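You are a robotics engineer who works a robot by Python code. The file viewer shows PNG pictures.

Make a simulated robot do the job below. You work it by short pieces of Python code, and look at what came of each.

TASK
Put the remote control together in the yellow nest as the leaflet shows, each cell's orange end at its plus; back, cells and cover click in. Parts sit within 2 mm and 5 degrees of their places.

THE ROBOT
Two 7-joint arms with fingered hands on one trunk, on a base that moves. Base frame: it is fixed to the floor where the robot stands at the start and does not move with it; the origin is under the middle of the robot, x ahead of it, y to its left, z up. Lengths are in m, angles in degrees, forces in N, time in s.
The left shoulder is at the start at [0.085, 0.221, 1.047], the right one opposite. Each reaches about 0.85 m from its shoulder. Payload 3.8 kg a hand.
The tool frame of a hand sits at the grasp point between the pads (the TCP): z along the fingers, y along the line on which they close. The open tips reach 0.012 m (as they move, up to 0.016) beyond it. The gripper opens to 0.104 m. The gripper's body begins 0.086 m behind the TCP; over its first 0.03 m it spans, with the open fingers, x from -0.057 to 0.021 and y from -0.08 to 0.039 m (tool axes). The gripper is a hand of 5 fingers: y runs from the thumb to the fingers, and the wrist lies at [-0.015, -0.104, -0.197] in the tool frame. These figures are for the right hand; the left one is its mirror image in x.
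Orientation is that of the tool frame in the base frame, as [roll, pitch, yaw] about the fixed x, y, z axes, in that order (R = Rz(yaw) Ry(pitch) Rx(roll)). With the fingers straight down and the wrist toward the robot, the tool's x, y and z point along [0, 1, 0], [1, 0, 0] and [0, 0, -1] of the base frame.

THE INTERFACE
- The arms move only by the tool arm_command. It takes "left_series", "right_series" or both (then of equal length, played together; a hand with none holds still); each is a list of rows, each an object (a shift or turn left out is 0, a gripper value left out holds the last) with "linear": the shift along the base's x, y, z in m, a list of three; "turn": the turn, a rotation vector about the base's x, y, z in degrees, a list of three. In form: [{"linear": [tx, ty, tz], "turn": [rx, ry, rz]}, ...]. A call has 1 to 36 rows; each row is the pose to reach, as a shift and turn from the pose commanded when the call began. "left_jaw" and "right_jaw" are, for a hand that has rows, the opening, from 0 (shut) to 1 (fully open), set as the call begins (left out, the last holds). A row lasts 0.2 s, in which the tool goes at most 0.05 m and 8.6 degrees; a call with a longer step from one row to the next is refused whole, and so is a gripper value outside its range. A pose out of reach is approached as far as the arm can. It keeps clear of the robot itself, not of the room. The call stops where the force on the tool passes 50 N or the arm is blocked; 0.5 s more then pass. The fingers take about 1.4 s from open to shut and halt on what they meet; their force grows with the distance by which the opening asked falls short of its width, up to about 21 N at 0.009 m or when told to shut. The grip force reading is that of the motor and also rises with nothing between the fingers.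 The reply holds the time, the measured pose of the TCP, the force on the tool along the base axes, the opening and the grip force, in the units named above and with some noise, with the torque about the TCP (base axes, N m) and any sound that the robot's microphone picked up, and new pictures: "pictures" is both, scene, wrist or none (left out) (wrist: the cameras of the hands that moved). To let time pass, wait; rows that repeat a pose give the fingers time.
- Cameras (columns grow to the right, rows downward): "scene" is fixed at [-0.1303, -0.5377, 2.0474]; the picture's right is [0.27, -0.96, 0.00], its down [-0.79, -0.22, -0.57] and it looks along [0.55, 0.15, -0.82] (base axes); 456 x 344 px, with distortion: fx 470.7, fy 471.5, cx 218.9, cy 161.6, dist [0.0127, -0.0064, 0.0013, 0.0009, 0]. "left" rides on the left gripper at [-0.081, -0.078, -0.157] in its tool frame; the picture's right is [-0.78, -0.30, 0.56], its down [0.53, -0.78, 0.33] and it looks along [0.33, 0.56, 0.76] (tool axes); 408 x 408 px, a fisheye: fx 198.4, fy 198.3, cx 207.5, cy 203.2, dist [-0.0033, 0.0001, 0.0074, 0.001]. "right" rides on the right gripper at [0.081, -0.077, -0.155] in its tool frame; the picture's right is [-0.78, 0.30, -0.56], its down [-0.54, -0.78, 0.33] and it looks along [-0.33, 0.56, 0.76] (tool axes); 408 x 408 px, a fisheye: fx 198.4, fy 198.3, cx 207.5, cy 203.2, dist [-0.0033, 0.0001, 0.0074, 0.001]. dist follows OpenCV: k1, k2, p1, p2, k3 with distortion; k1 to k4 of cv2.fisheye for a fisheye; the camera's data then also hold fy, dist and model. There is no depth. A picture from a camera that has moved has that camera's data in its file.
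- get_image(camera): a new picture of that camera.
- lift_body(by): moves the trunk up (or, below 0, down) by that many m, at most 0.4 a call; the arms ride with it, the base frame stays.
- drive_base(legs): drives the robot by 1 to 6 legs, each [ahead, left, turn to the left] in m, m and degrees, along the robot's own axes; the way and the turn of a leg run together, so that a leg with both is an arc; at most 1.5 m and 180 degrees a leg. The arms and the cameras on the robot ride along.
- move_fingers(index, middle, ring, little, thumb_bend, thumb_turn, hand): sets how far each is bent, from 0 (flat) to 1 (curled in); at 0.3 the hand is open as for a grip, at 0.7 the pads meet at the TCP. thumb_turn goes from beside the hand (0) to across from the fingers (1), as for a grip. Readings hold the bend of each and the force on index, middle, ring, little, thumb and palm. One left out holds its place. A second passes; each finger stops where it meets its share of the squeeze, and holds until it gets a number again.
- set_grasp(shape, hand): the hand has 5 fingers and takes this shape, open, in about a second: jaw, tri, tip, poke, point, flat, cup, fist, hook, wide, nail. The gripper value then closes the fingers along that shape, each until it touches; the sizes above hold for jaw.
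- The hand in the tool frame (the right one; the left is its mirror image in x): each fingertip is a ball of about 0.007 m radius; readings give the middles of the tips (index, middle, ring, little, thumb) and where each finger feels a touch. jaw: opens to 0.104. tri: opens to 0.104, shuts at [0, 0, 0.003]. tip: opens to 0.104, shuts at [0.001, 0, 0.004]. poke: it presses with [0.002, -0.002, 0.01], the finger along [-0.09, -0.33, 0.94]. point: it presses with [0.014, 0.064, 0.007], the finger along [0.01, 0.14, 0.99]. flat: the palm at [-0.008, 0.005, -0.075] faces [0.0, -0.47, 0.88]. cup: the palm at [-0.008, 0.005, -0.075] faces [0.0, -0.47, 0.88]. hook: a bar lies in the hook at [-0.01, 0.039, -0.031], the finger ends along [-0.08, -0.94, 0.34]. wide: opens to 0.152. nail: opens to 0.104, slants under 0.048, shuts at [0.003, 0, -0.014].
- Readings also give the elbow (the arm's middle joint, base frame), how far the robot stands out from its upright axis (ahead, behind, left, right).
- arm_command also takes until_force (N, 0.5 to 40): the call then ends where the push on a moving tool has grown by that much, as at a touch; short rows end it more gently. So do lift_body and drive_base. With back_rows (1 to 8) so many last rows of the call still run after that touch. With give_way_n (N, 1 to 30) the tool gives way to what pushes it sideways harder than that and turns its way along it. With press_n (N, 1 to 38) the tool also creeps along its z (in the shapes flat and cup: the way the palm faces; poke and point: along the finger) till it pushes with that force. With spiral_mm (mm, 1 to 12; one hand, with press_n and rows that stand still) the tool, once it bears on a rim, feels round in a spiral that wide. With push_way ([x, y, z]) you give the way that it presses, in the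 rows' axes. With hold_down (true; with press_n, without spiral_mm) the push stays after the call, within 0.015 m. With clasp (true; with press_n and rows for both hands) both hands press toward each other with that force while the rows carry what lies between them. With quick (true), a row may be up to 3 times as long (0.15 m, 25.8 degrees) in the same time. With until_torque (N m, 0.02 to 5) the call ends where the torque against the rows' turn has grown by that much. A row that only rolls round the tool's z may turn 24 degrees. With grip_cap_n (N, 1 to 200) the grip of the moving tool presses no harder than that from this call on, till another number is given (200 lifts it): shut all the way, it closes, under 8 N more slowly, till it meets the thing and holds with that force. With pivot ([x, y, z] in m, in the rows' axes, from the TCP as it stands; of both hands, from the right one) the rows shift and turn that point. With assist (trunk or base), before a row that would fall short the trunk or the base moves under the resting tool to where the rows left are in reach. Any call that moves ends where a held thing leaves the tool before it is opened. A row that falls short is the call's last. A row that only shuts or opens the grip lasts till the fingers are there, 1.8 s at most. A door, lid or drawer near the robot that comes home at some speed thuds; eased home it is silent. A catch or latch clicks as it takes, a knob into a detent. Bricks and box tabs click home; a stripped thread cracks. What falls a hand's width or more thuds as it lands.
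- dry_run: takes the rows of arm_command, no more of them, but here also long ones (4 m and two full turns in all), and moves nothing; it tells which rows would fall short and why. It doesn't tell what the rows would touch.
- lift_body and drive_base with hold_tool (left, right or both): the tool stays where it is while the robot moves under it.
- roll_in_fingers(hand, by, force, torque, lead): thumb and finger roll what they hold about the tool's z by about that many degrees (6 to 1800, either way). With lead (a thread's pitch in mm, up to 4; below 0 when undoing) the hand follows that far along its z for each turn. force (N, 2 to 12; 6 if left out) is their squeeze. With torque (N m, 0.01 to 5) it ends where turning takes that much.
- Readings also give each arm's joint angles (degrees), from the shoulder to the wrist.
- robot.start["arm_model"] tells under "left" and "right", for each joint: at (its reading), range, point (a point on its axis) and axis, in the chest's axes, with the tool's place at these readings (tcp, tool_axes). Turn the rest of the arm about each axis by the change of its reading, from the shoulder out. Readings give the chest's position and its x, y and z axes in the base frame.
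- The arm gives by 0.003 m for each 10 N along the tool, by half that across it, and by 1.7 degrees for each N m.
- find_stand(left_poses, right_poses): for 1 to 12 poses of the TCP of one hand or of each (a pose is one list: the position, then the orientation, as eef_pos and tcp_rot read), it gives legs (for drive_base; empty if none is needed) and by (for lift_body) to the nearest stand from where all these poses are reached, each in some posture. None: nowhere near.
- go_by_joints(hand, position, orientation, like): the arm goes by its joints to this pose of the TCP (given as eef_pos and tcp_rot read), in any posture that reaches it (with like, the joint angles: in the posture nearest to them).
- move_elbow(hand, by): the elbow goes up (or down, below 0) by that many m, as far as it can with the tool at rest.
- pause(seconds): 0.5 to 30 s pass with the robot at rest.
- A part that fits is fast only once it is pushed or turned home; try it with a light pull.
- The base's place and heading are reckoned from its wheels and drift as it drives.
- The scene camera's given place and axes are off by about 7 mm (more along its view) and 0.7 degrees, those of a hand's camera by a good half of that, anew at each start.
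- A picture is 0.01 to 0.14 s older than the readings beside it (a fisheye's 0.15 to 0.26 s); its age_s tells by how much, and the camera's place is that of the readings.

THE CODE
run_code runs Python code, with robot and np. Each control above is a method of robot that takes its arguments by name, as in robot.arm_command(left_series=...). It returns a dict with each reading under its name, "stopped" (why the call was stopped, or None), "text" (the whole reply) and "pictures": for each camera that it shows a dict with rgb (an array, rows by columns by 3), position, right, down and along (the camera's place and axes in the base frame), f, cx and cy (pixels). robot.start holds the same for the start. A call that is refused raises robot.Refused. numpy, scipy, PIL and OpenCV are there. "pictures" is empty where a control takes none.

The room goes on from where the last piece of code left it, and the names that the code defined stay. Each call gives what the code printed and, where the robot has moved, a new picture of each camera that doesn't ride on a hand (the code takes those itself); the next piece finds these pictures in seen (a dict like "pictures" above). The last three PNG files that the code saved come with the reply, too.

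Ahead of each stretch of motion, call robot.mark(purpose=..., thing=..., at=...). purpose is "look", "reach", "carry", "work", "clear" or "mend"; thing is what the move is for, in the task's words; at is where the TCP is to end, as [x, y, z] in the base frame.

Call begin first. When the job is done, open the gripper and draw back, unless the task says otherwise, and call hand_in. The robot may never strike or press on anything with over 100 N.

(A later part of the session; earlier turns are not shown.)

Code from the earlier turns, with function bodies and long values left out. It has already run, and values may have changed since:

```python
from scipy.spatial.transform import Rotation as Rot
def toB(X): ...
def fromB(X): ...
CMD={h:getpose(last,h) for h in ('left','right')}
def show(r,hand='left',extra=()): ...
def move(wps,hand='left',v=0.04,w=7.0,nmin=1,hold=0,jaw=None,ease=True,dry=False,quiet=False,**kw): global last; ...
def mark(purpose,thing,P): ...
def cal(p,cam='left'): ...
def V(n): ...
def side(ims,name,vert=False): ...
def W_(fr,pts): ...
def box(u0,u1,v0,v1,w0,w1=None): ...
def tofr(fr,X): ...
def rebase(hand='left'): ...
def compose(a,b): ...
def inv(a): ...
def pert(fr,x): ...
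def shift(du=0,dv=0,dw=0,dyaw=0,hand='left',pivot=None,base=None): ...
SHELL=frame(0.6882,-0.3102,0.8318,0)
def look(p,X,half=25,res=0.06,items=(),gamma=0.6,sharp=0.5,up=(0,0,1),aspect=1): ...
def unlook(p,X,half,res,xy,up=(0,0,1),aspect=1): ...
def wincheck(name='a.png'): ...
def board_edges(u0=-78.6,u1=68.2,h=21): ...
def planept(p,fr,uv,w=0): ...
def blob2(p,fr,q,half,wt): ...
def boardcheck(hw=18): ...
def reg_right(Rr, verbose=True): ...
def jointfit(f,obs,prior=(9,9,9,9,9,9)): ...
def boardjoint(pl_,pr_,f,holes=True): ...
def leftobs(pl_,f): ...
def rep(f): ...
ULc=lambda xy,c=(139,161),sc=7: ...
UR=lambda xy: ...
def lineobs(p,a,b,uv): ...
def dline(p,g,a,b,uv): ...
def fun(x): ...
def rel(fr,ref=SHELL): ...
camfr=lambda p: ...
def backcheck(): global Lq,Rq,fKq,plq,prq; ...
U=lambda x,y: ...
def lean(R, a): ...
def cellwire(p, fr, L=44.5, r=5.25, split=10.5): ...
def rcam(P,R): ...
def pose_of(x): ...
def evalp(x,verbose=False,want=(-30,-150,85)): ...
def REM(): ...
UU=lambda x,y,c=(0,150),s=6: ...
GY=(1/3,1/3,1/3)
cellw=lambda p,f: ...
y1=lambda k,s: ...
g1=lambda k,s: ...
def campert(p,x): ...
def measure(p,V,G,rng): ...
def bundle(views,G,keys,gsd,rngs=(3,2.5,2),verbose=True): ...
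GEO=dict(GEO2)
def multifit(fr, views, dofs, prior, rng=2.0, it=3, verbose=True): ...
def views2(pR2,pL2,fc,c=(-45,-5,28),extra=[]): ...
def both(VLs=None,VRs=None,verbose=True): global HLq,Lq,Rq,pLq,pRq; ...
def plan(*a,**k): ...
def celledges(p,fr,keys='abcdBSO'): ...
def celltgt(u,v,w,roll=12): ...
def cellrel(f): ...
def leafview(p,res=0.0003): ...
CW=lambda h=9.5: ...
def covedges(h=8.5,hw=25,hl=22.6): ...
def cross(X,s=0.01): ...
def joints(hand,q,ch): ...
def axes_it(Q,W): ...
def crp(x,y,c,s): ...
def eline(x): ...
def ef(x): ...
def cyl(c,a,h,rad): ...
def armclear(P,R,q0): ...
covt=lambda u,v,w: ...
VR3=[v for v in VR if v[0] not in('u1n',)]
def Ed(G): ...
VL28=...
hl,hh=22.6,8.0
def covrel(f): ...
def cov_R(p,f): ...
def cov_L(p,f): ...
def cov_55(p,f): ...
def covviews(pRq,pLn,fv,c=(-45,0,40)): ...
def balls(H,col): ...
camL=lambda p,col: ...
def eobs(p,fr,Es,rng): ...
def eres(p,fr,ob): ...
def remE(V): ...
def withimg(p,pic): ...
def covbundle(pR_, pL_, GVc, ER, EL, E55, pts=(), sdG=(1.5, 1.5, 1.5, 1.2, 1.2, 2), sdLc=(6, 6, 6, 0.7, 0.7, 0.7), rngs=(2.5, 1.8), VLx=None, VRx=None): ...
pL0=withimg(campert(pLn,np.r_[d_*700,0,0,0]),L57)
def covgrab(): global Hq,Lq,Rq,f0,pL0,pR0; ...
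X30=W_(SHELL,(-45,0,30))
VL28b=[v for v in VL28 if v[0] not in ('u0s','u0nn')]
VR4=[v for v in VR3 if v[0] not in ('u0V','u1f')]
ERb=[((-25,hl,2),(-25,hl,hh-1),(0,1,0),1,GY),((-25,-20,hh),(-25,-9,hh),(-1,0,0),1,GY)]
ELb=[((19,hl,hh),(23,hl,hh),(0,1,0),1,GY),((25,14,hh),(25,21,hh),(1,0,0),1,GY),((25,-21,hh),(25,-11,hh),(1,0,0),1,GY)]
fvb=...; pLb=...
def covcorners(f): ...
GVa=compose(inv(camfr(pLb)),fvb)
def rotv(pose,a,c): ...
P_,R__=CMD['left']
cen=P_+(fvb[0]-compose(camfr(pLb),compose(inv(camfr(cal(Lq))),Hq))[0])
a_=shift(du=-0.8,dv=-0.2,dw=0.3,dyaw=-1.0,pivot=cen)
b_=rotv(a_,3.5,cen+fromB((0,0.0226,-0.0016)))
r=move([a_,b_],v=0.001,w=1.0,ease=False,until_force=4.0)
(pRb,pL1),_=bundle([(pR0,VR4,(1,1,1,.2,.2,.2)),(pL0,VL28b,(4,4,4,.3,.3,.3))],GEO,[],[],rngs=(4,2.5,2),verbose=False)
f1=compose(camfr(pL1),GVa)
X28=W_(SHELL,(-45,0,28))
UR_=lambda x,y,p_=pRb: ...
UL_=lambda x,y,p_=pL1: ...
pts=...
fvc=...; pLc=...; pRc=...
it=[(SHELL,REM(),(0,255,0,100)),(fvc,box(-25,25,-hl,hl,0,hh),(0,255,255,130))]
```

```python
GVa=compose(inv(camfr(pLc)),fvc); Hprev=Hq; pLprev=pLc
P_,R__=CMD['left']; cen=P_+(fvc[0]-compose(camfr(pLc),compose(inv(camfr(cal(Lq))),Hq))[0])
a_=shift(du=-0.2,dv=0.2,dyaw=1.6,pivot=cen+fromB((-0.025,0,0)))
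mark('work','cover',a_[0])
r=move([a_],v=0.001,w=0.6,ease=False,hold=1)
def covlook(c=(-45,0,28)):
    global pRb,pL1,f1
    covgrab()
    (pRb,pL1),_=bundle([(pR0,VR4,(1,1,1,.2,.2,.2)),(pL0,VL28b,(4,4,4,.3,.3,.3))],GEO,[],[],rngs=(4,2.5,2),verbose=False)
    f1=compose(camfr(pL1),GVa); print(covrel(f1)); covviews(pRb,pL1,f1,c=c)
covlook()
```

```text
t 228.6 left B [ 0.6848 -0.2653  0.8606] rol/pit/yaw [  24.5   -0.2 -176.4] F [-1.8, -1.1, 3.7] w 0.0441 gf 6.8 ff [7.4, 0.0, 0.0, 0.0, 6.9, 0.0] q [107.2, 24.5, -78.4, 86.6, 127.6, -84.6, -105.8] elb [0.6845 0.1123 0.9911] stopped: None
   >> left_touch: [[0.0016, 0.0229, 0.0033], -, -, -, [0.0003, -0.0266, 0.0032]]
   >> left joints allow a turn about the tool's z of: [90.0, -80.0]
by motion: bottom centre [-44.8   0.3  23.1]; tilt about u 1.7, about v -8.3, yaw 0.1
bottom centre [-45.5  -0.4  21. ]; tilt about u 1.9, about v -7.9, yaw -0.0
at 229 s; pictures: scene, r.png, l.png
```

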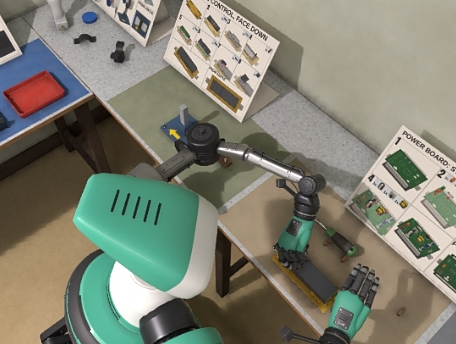

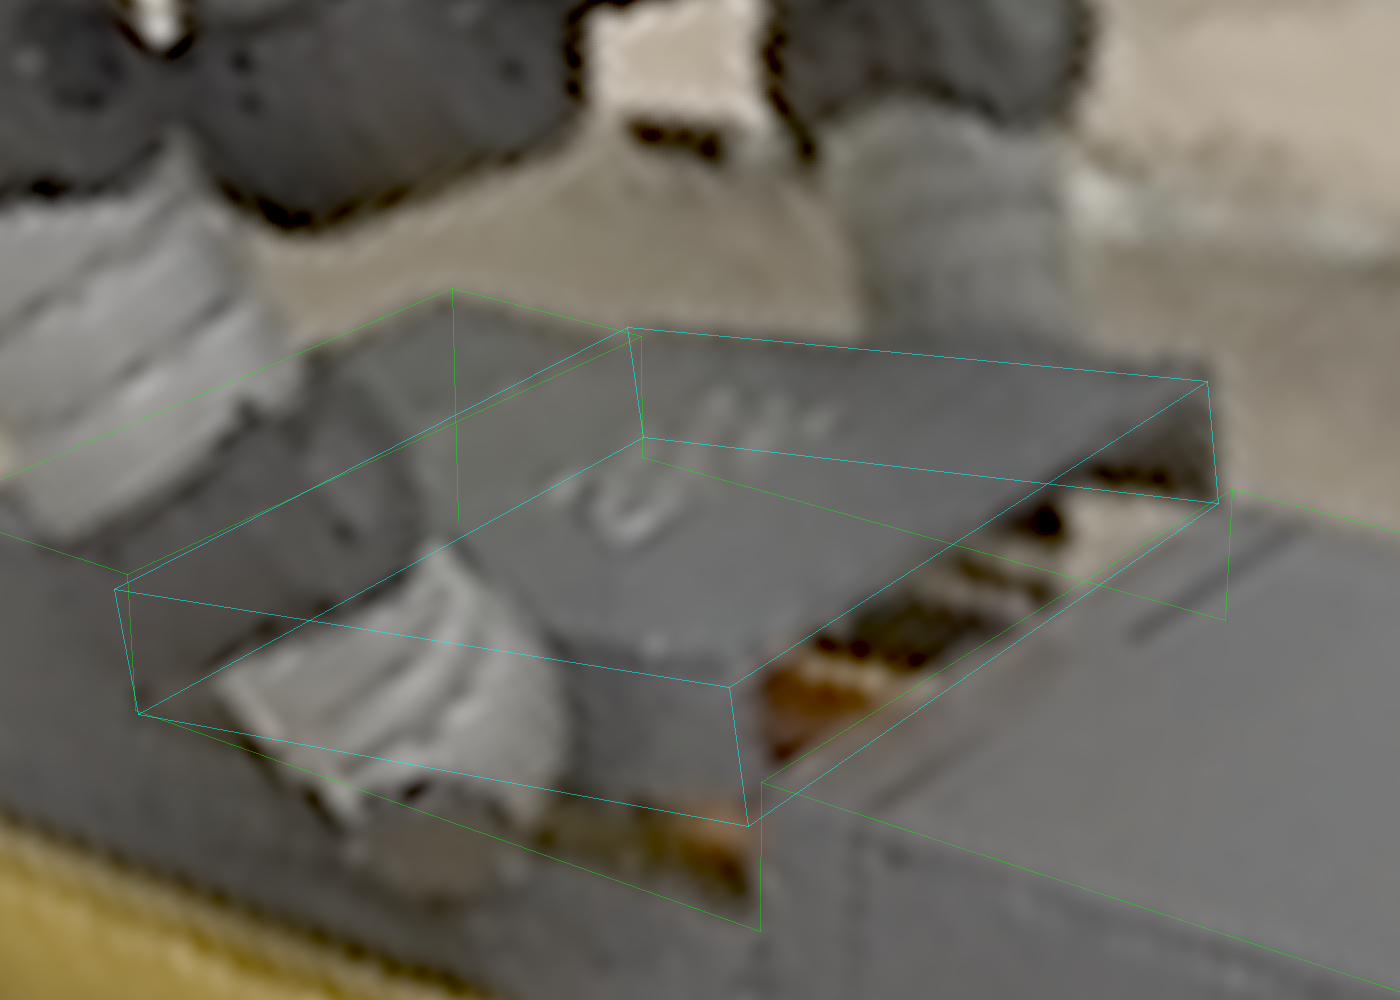

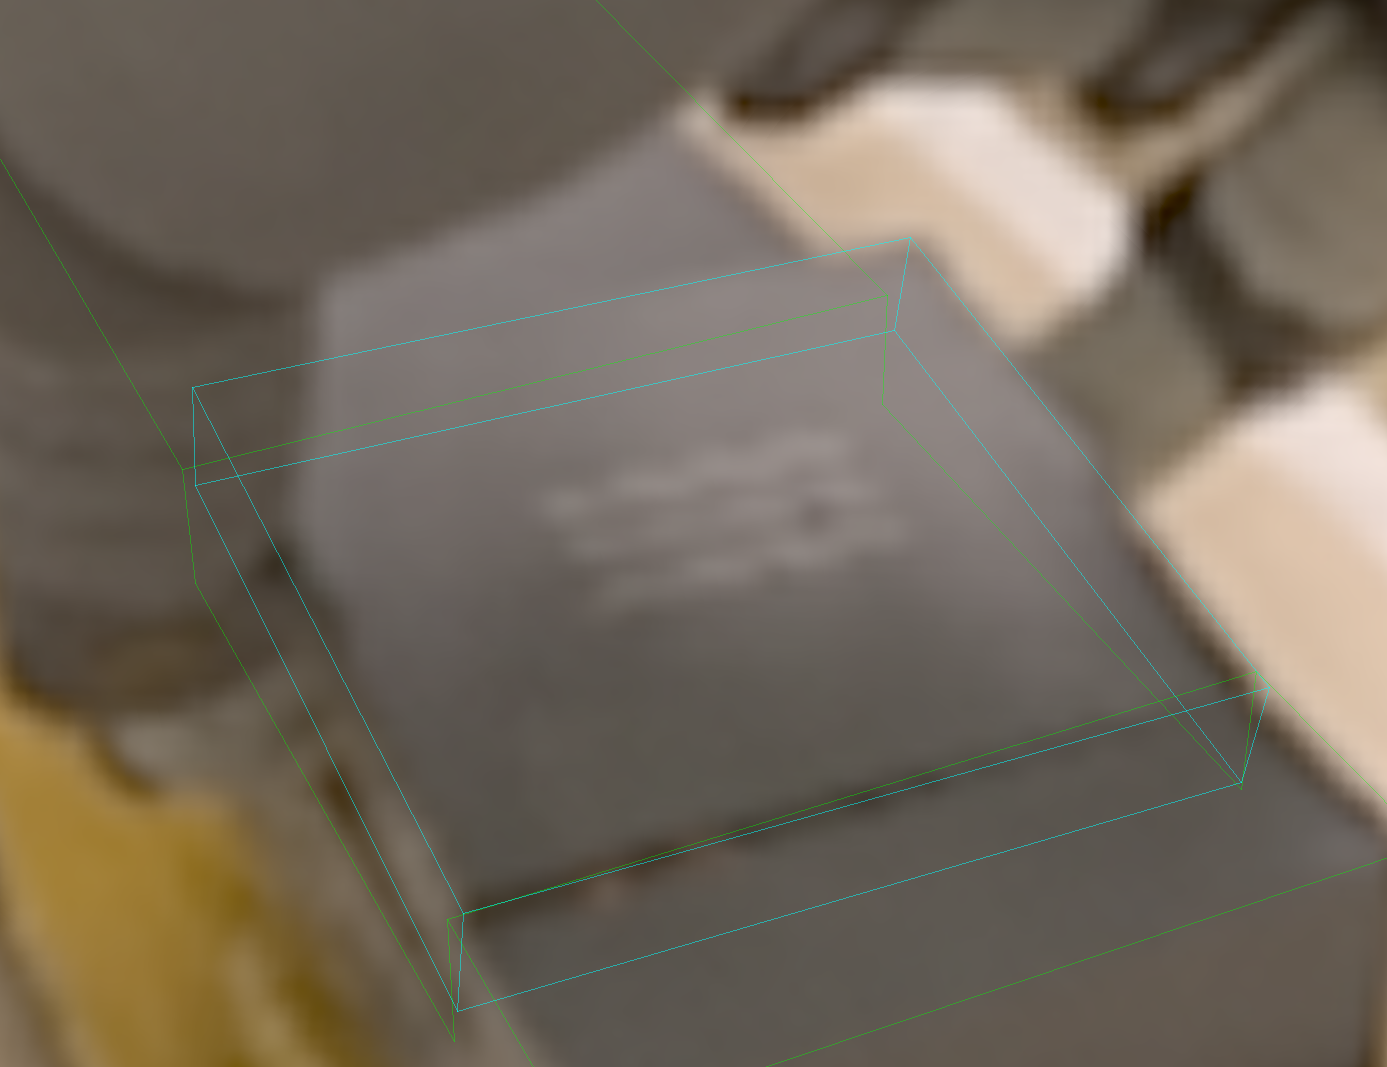

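```python
GVa=compose(inv(camfr(pL1)),pert(f1,(0,0,0.7,0,0,0))); Hprev=Hq; pLprev=pL1
P_,R__=CMD['left']; cen=P_+(f1[0]-compose(camfr(pL1),compose(inv(camfr(cal(Lq))),Hq))[0])
a_=rotv((P_,R__),6.5,cen); a_=shift(dw=5.5,du=0.2,base=a_)
mark('mend','cover',a_[0])
r=move([a_],v=0.002,w=1.8,ease=False,hold=1)
covlook(); covcorners(f1)
```

```text
t 229.9 left B [ 0.6868 -0.2682  0.866 ] rol/pit/yaw [  17.8   -0.4 -176.2] F [-0.9, -0.7, 0.2] w 0.0442 gf 7.2 ff [6.7, 0.0, 0.0, 0.0, 6.6, 0.1] q [109.8, 20.1, -79.8, 81.9, 127.6, -89.3, -101.7] elb [0.6822 0.0946 0.9988] stopped: None
   >> left_touch: [[0.0013, 0.0226, 0.0043], -, -, -, [0.0, -0.0267, 0.0028]]
   >> left joints allow a turn about the tool's z of: [90.0, -90.0]
by motion: bottom centre [-45.   -1.3  26.5]; tilt about u 1.8, about v -1.3, yaw 0.2
bottom centre [-46.    0.2  27. ]; tilt about u 1.9, about v -1.6, yaw 0.3
{'nearR': [-23.3, -24.5, 26.8], 'farR': [-23.6, 25.3, 28.5], 'nearL': [-68.5, -24.8, 25.6], 'farL': [-68.7, 25.0, 27.2]}
at 230 s; pictures: scene, r.png, l.png
```

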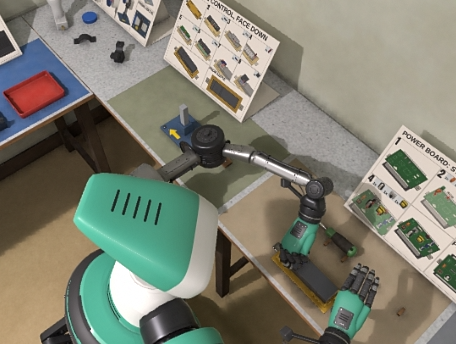

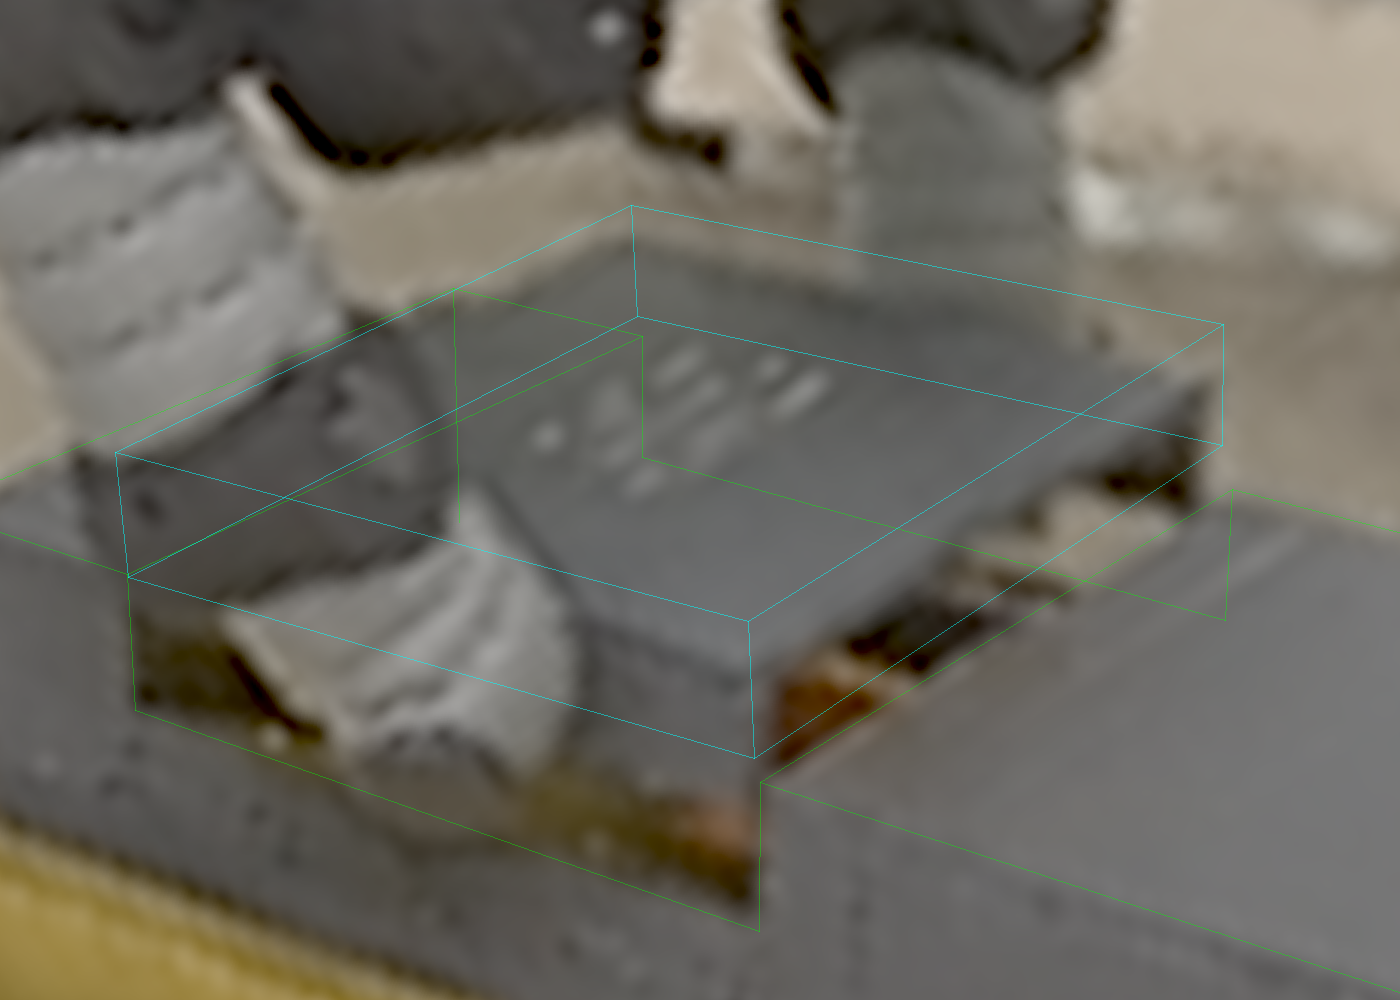

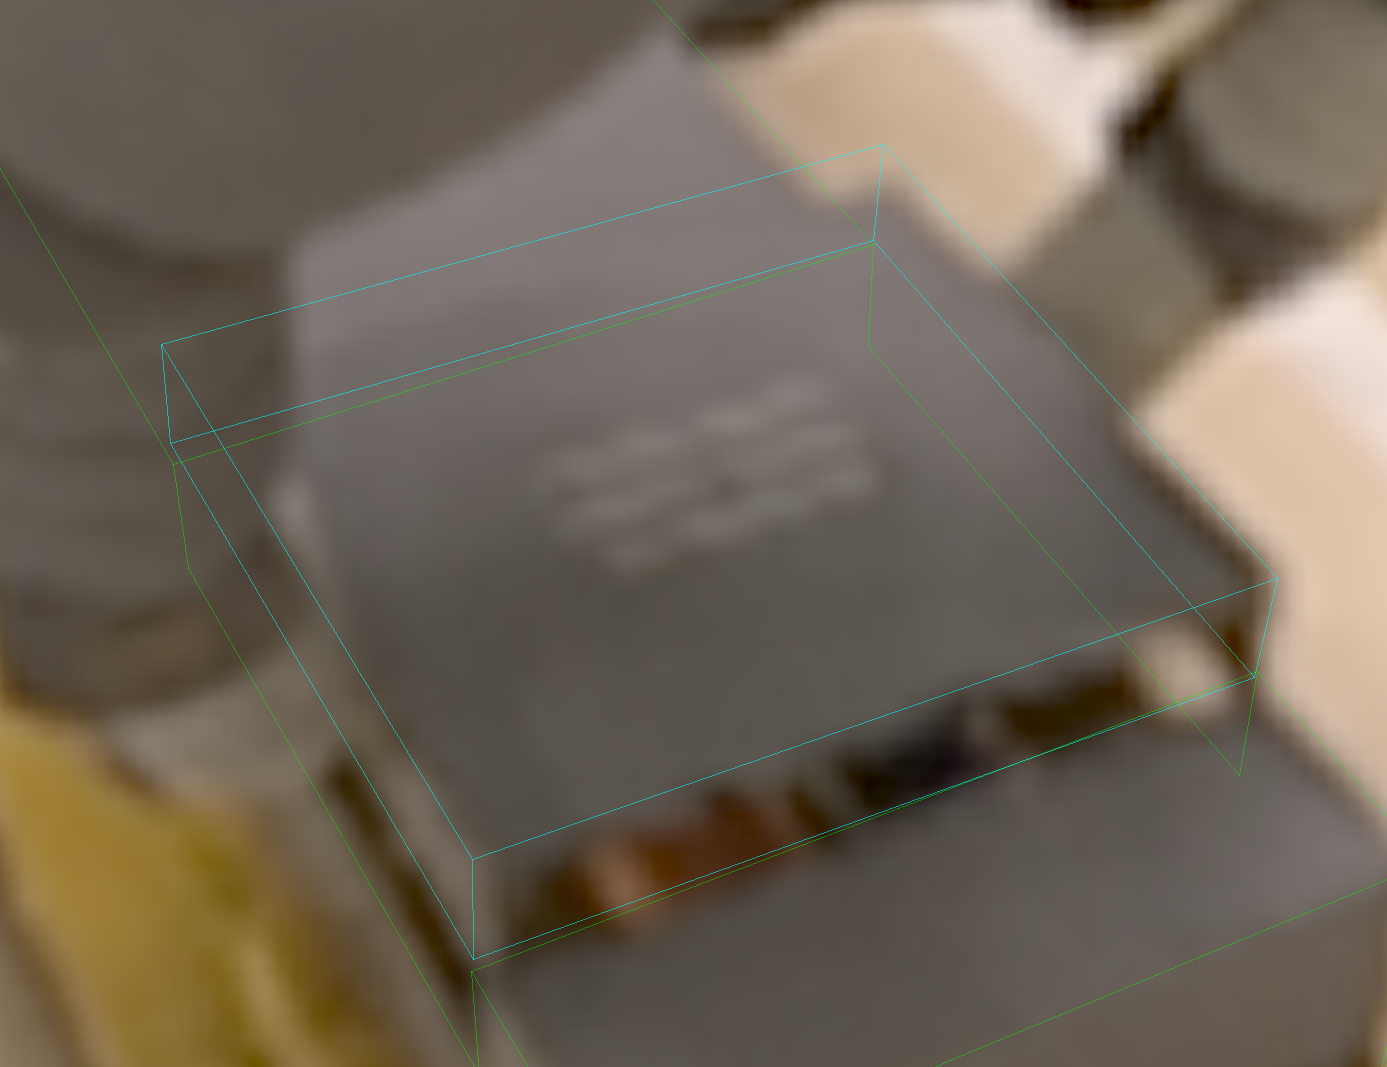

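```python
UR_=lambda x,y,p_=pRb:unlook(p_,X28,30,0.06,(x,y),aspect=1.4); UL_=lambda x,y,p_=pL1:unlook(p_,X28,32,0.06,(x,y),aspect=1.3)
pts=[('R',(25,hl,hh),UR_(750,668)),('R',(-25,hl,hh),UR_(1210,378)),('R',(-25,hl,0),UR_(1205,510)),('R',(-25,-hl,hh),UR_(625,236)),('L',(25,hl,hh),UL_(880,186)),('L',(25,-hl,hh),UL_(1268,585))]
pRc,pLc,fvc=covbundle(pRb,pL1,pert(GVa,(0,0,-1.5,-2,0,0)),ERb,ELb,None,pts,sdG=(1,1,1.5,4,1,1.5),sdLc=(3,3,3,.3,.3,.3),VLx=VL28b,VRx=VR4)
covcorners(fvc); covviews(pRc,pLc,fvc,c=(-45,0,28))
```

```text
[-0.1, 0.1, -0.3, 0.1, -0.0, -0.1, 0.3, 0.0, 0.3, 0.2, -1.7]
[-0.1, 0.0]
[-0.2, 0.4, 0.2]
[-0.4, 0.0, -0.1, 0.3, 0.2, -0.4, 0.0, -0.4, -0.3, -0.4, -0.1, -1.1]
left cam [ 0.4  0.5 -0.3 -0.2  0.1  0. ] in hand [ 0.8 -0.5 -0.9 -1.  -1.1  0.3]
bottom centre [-46.6  -0.4  24.8]; tilt about u 0.8, about v 1.2, yaw 0.7
{'nearR': [-23.8, -25.0, 24.0], 'farR': [-24.3, 24.8, 24.7], 'nearL': [-68.9, -25.6, 25.0], 'farL': [-69.5, 24.2, 25.7]}
at 230 s; pictures: r.png, l.png
```

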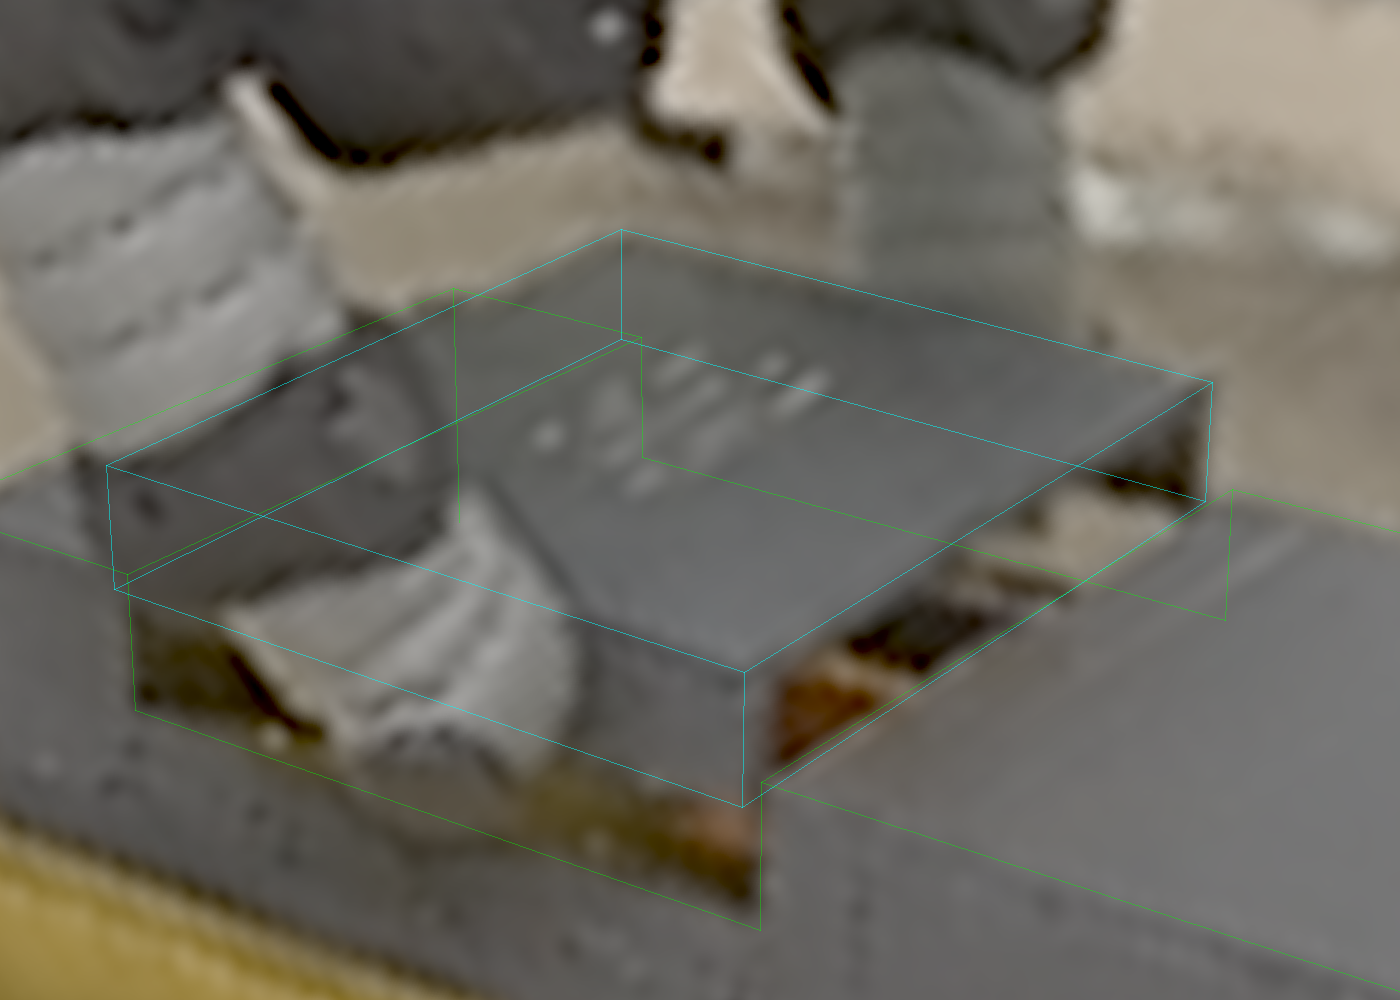

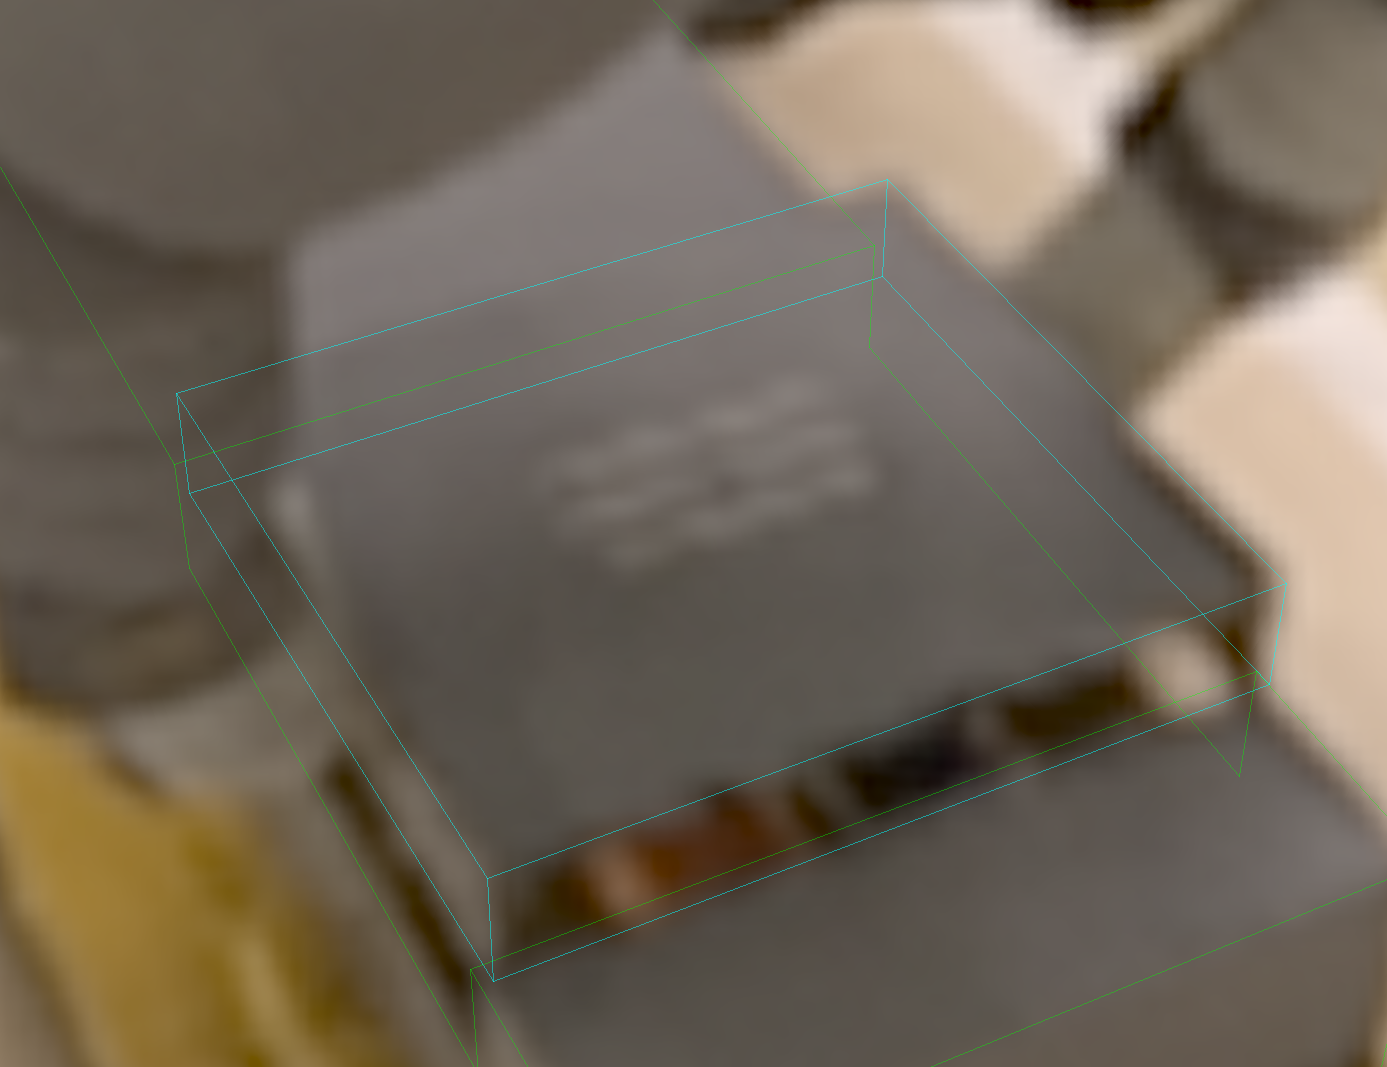

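```python
GVa=compose(inv(camfr(pLc)),fvc); Hprev=Hq; pLprev=pLc
mark('carry','cover',shift(du=0.7,dw=-6)[0])
r=move([shift(du=0.7,dv=0.2,dw=-0.3),shift(du=0.7,dv=0.2,dw=-8)],v=0.0015,ease=False,until_force=3.0)
covlook(c=(-45,0,26)); covcorners(f1)
```

```text
t 231.6 left B [ 0.6864 -0.2679  0.8561] rol/pit/yaw [  17.8   -0.5 -176.1] F [0.1, 0.6, 1.6] w 0.044 gf 6.9 ff [7.1, 0.0, 0.1, 0.1, 7.5, 0.0] q [109.3, 20.3, -81.0, 82.0, 127.5, -88.4, -102.7] elb [0.6838 0.0958 0.999 ] stopped: None
   >> left_touch: [[0.0011, 0.0234, 0.0046], -, -, -, [-0.0004, -0.0273, 0.0028]]
   >> left joints allow a turn about the tool's z of: [90.0, -90.0]
   >> heard: snap
by motion: bottom centre [-47.4   2.   16.6]; tilt about u 0.8, about v 1.3, yaw 0.7
bottom centre [-46.1   0.6  17.6]; tilt about u 0.8, about v 1.2, yaw 0.8
{'nearR': [-23.2, -23.9, 16.8], 'farR': [-23.9, 25.9, 17.5], 'nearL': [-68.4, -24.6, 17.8], 'farL': [-69.0, 25.1, 18.5]}
at 232 s; pictures: scene, r.png, l.png
```

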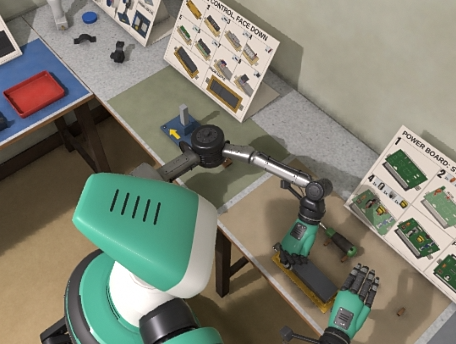

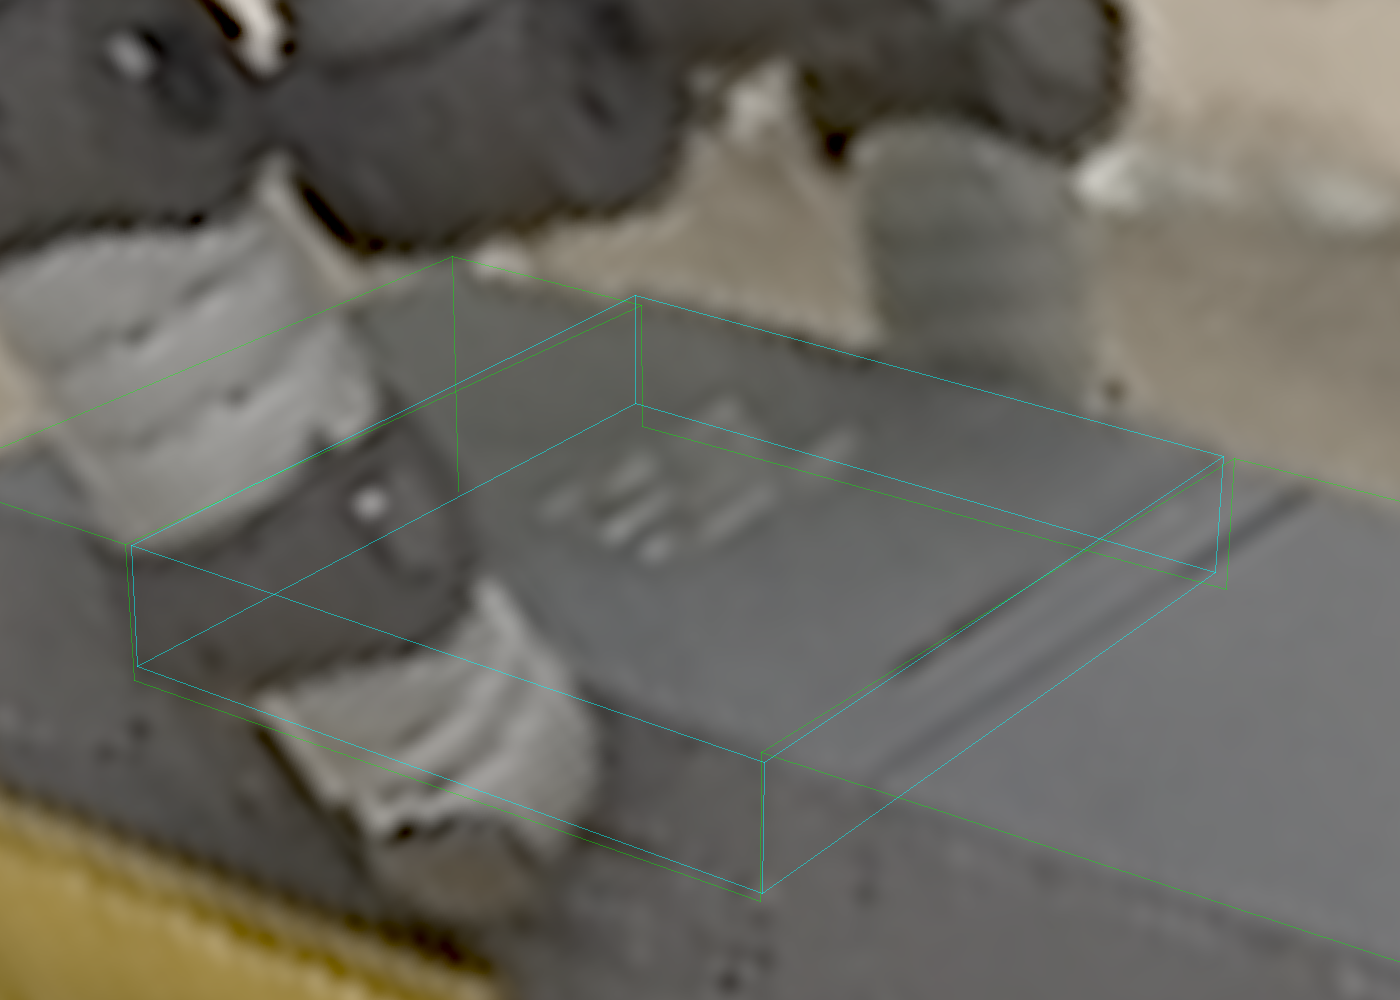

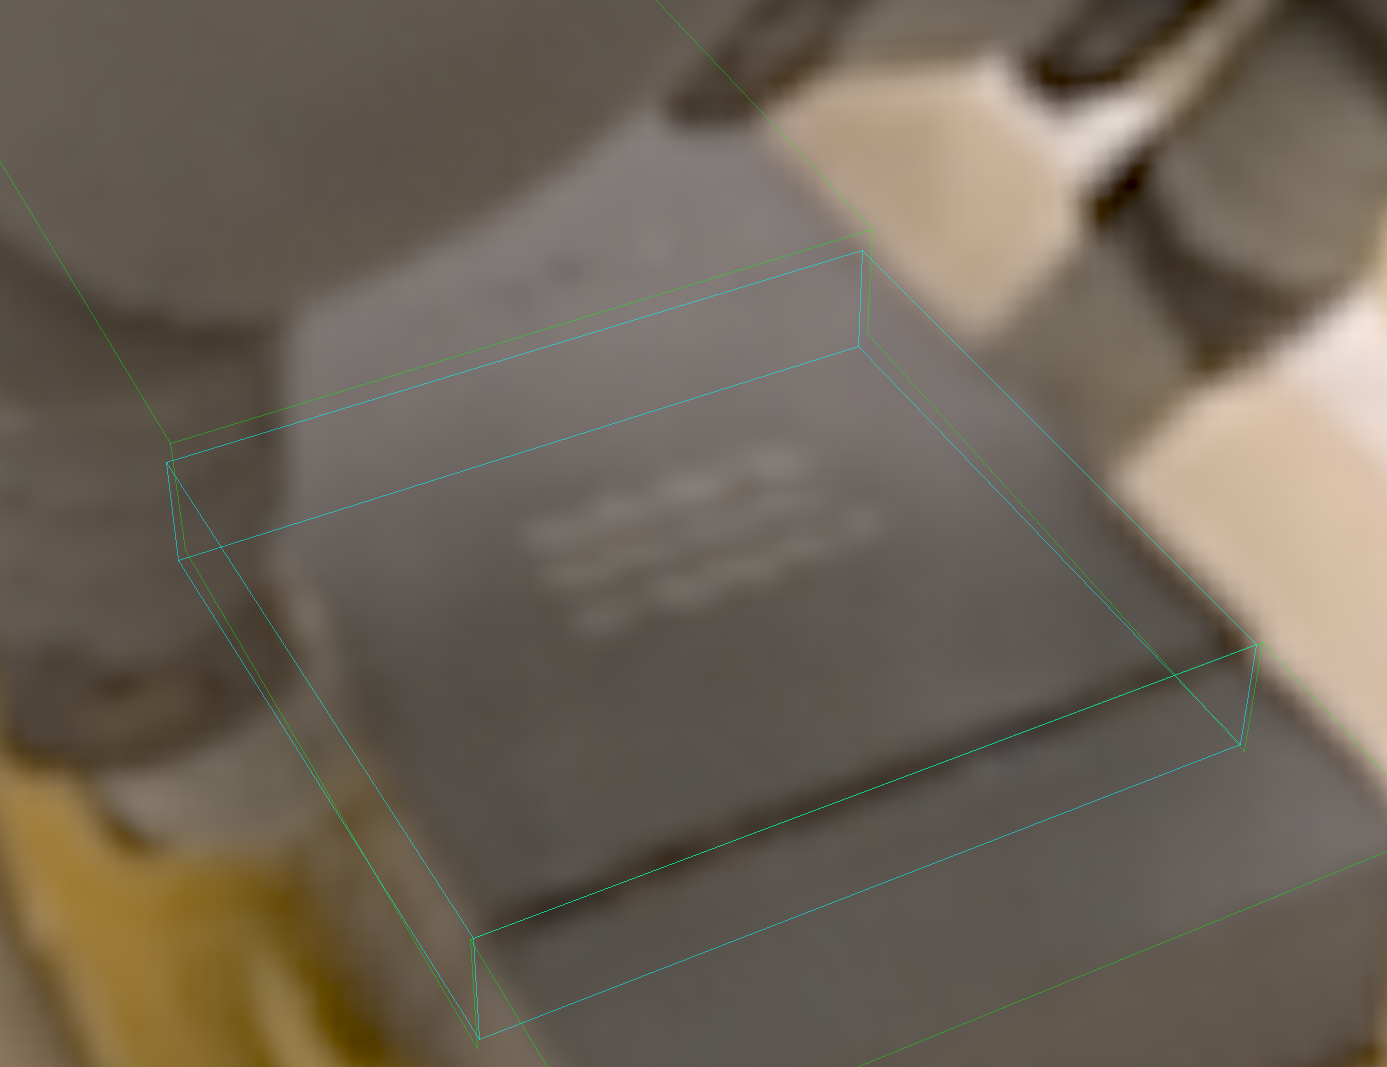

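```python
rebase()
mark('work','cover',shift(dw=-1)[0])
r=robot.arm_command(left_series=[{}]*6,left_jaw=0.0,grip_cap_n=14,press_n=10,push_way=[0,0,-1]); show(r); rebase()
covlook(c=(-45,0,26))
```

```text
t 233.1 left B [ 0.6859 -0.2672  0.8551] rol/pit/yaw [  18.2   -0.4 -176.1] F [1.1, -0.2, 9.1] w 0.0431 gf 14.1 ff [13.9, 0.0, 0.1, 0.0, 15.0, 0.0] q [108.9, 20.4, -80.9, 82.1, 127.2, -88.2, -102.8] elb [0.6834 0.0959 0.9958] stopped: None
   >> left_touch: [[0.0007, 0.0234, 0.0044], -, -, -, [0.0017, -0.0274, 0.0035]]
   >> left joints allow a turn about the tool's z of: [90.0, -90.0]
by motion: bottom centre [-46.4   1.3  15. ]; tilt about u 0.8, about v 1.0, yaw 0.8
bottom centre [-46.3   0.   14.8]; tilt about u 1.0, about v 1.1, yaw 1.0
at 233 s; pictures: scene, r.png, l.png
```

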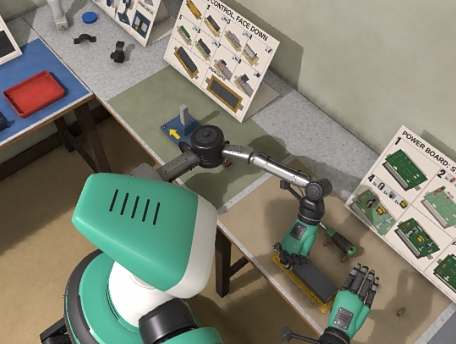

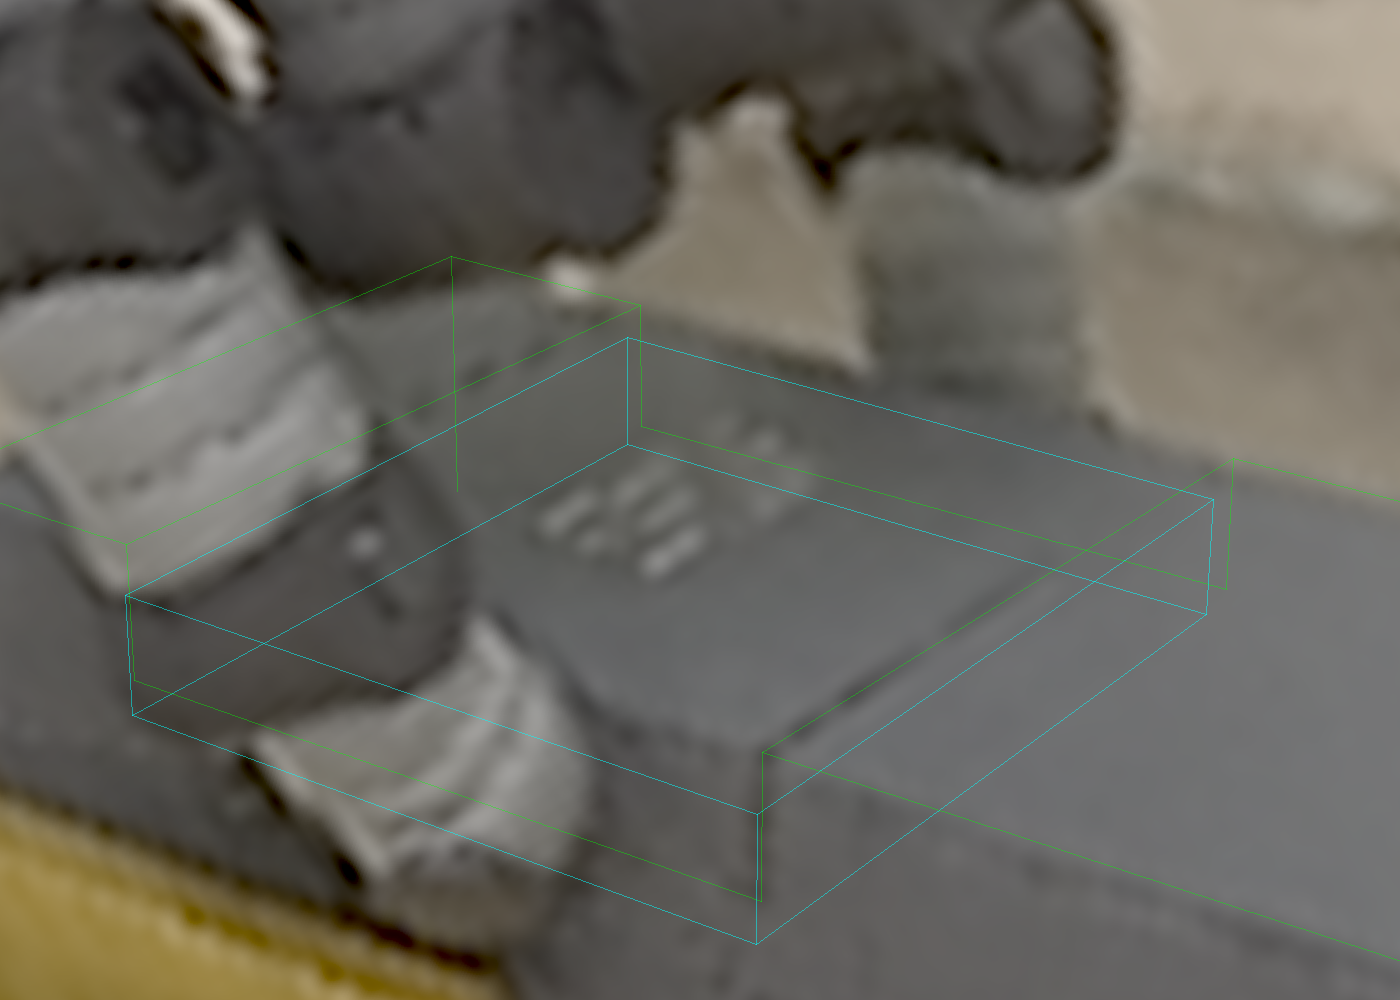

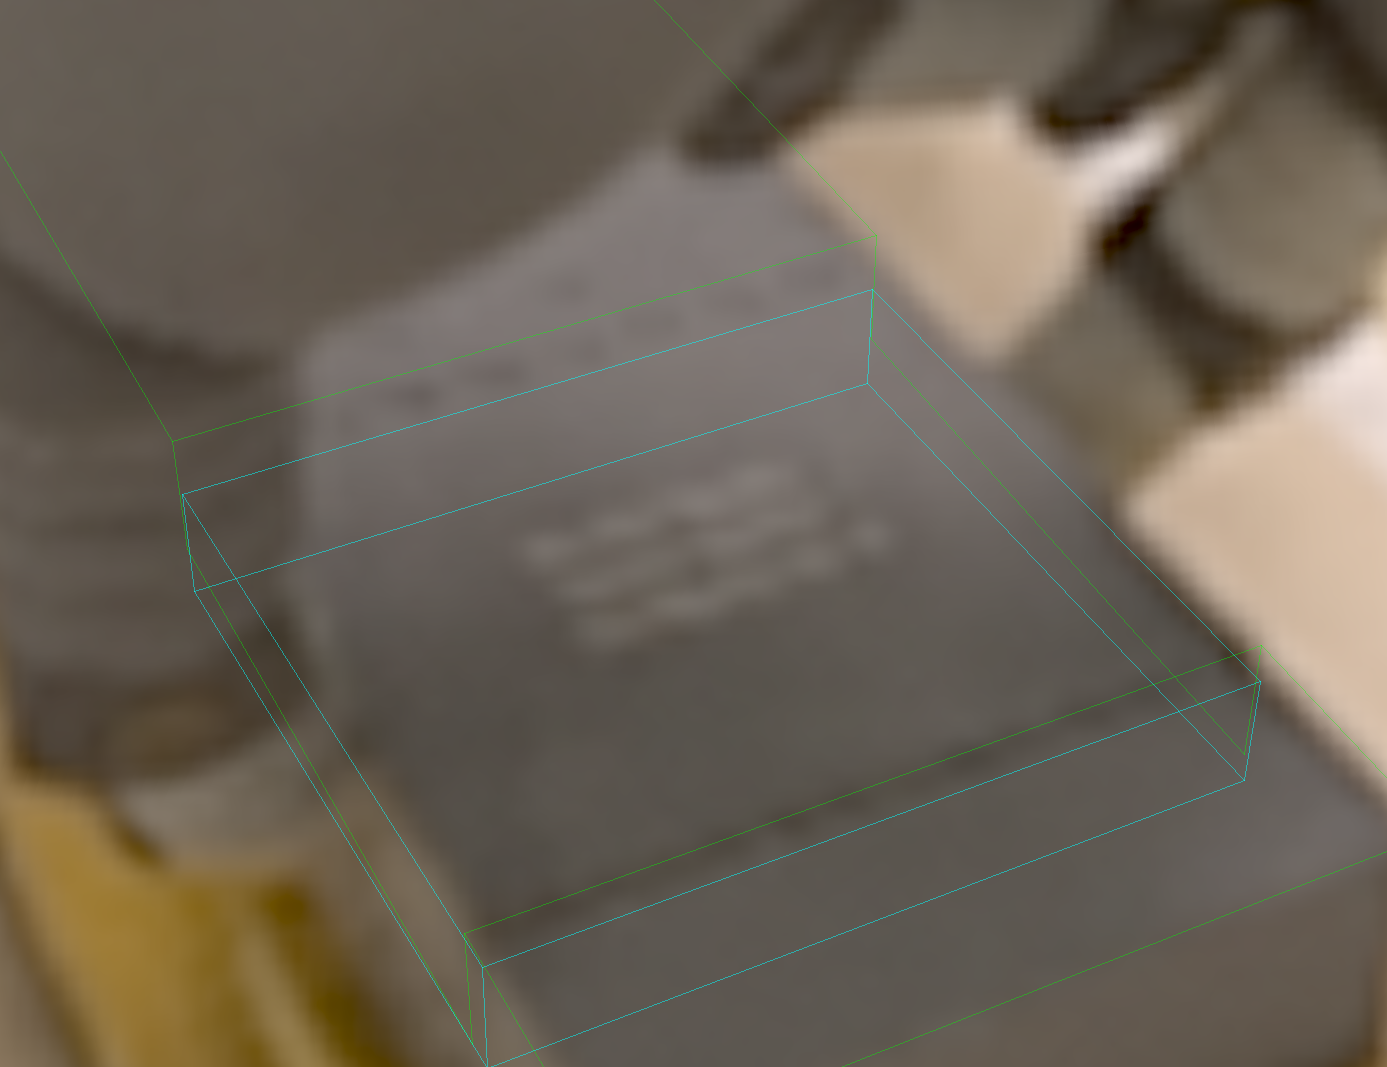

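```python
covlook()
```

```text
by motion: bottom centre [-46.4   1.3  15. ]; tilt about u 0.8, about v 1.0, yaw 0.8
bottom centre [-46.1  -0.1  14.4]; tilt about u 0.9, about v 1.3, yaw 1.0
at 233 s; pictures: r.png, l.png
```

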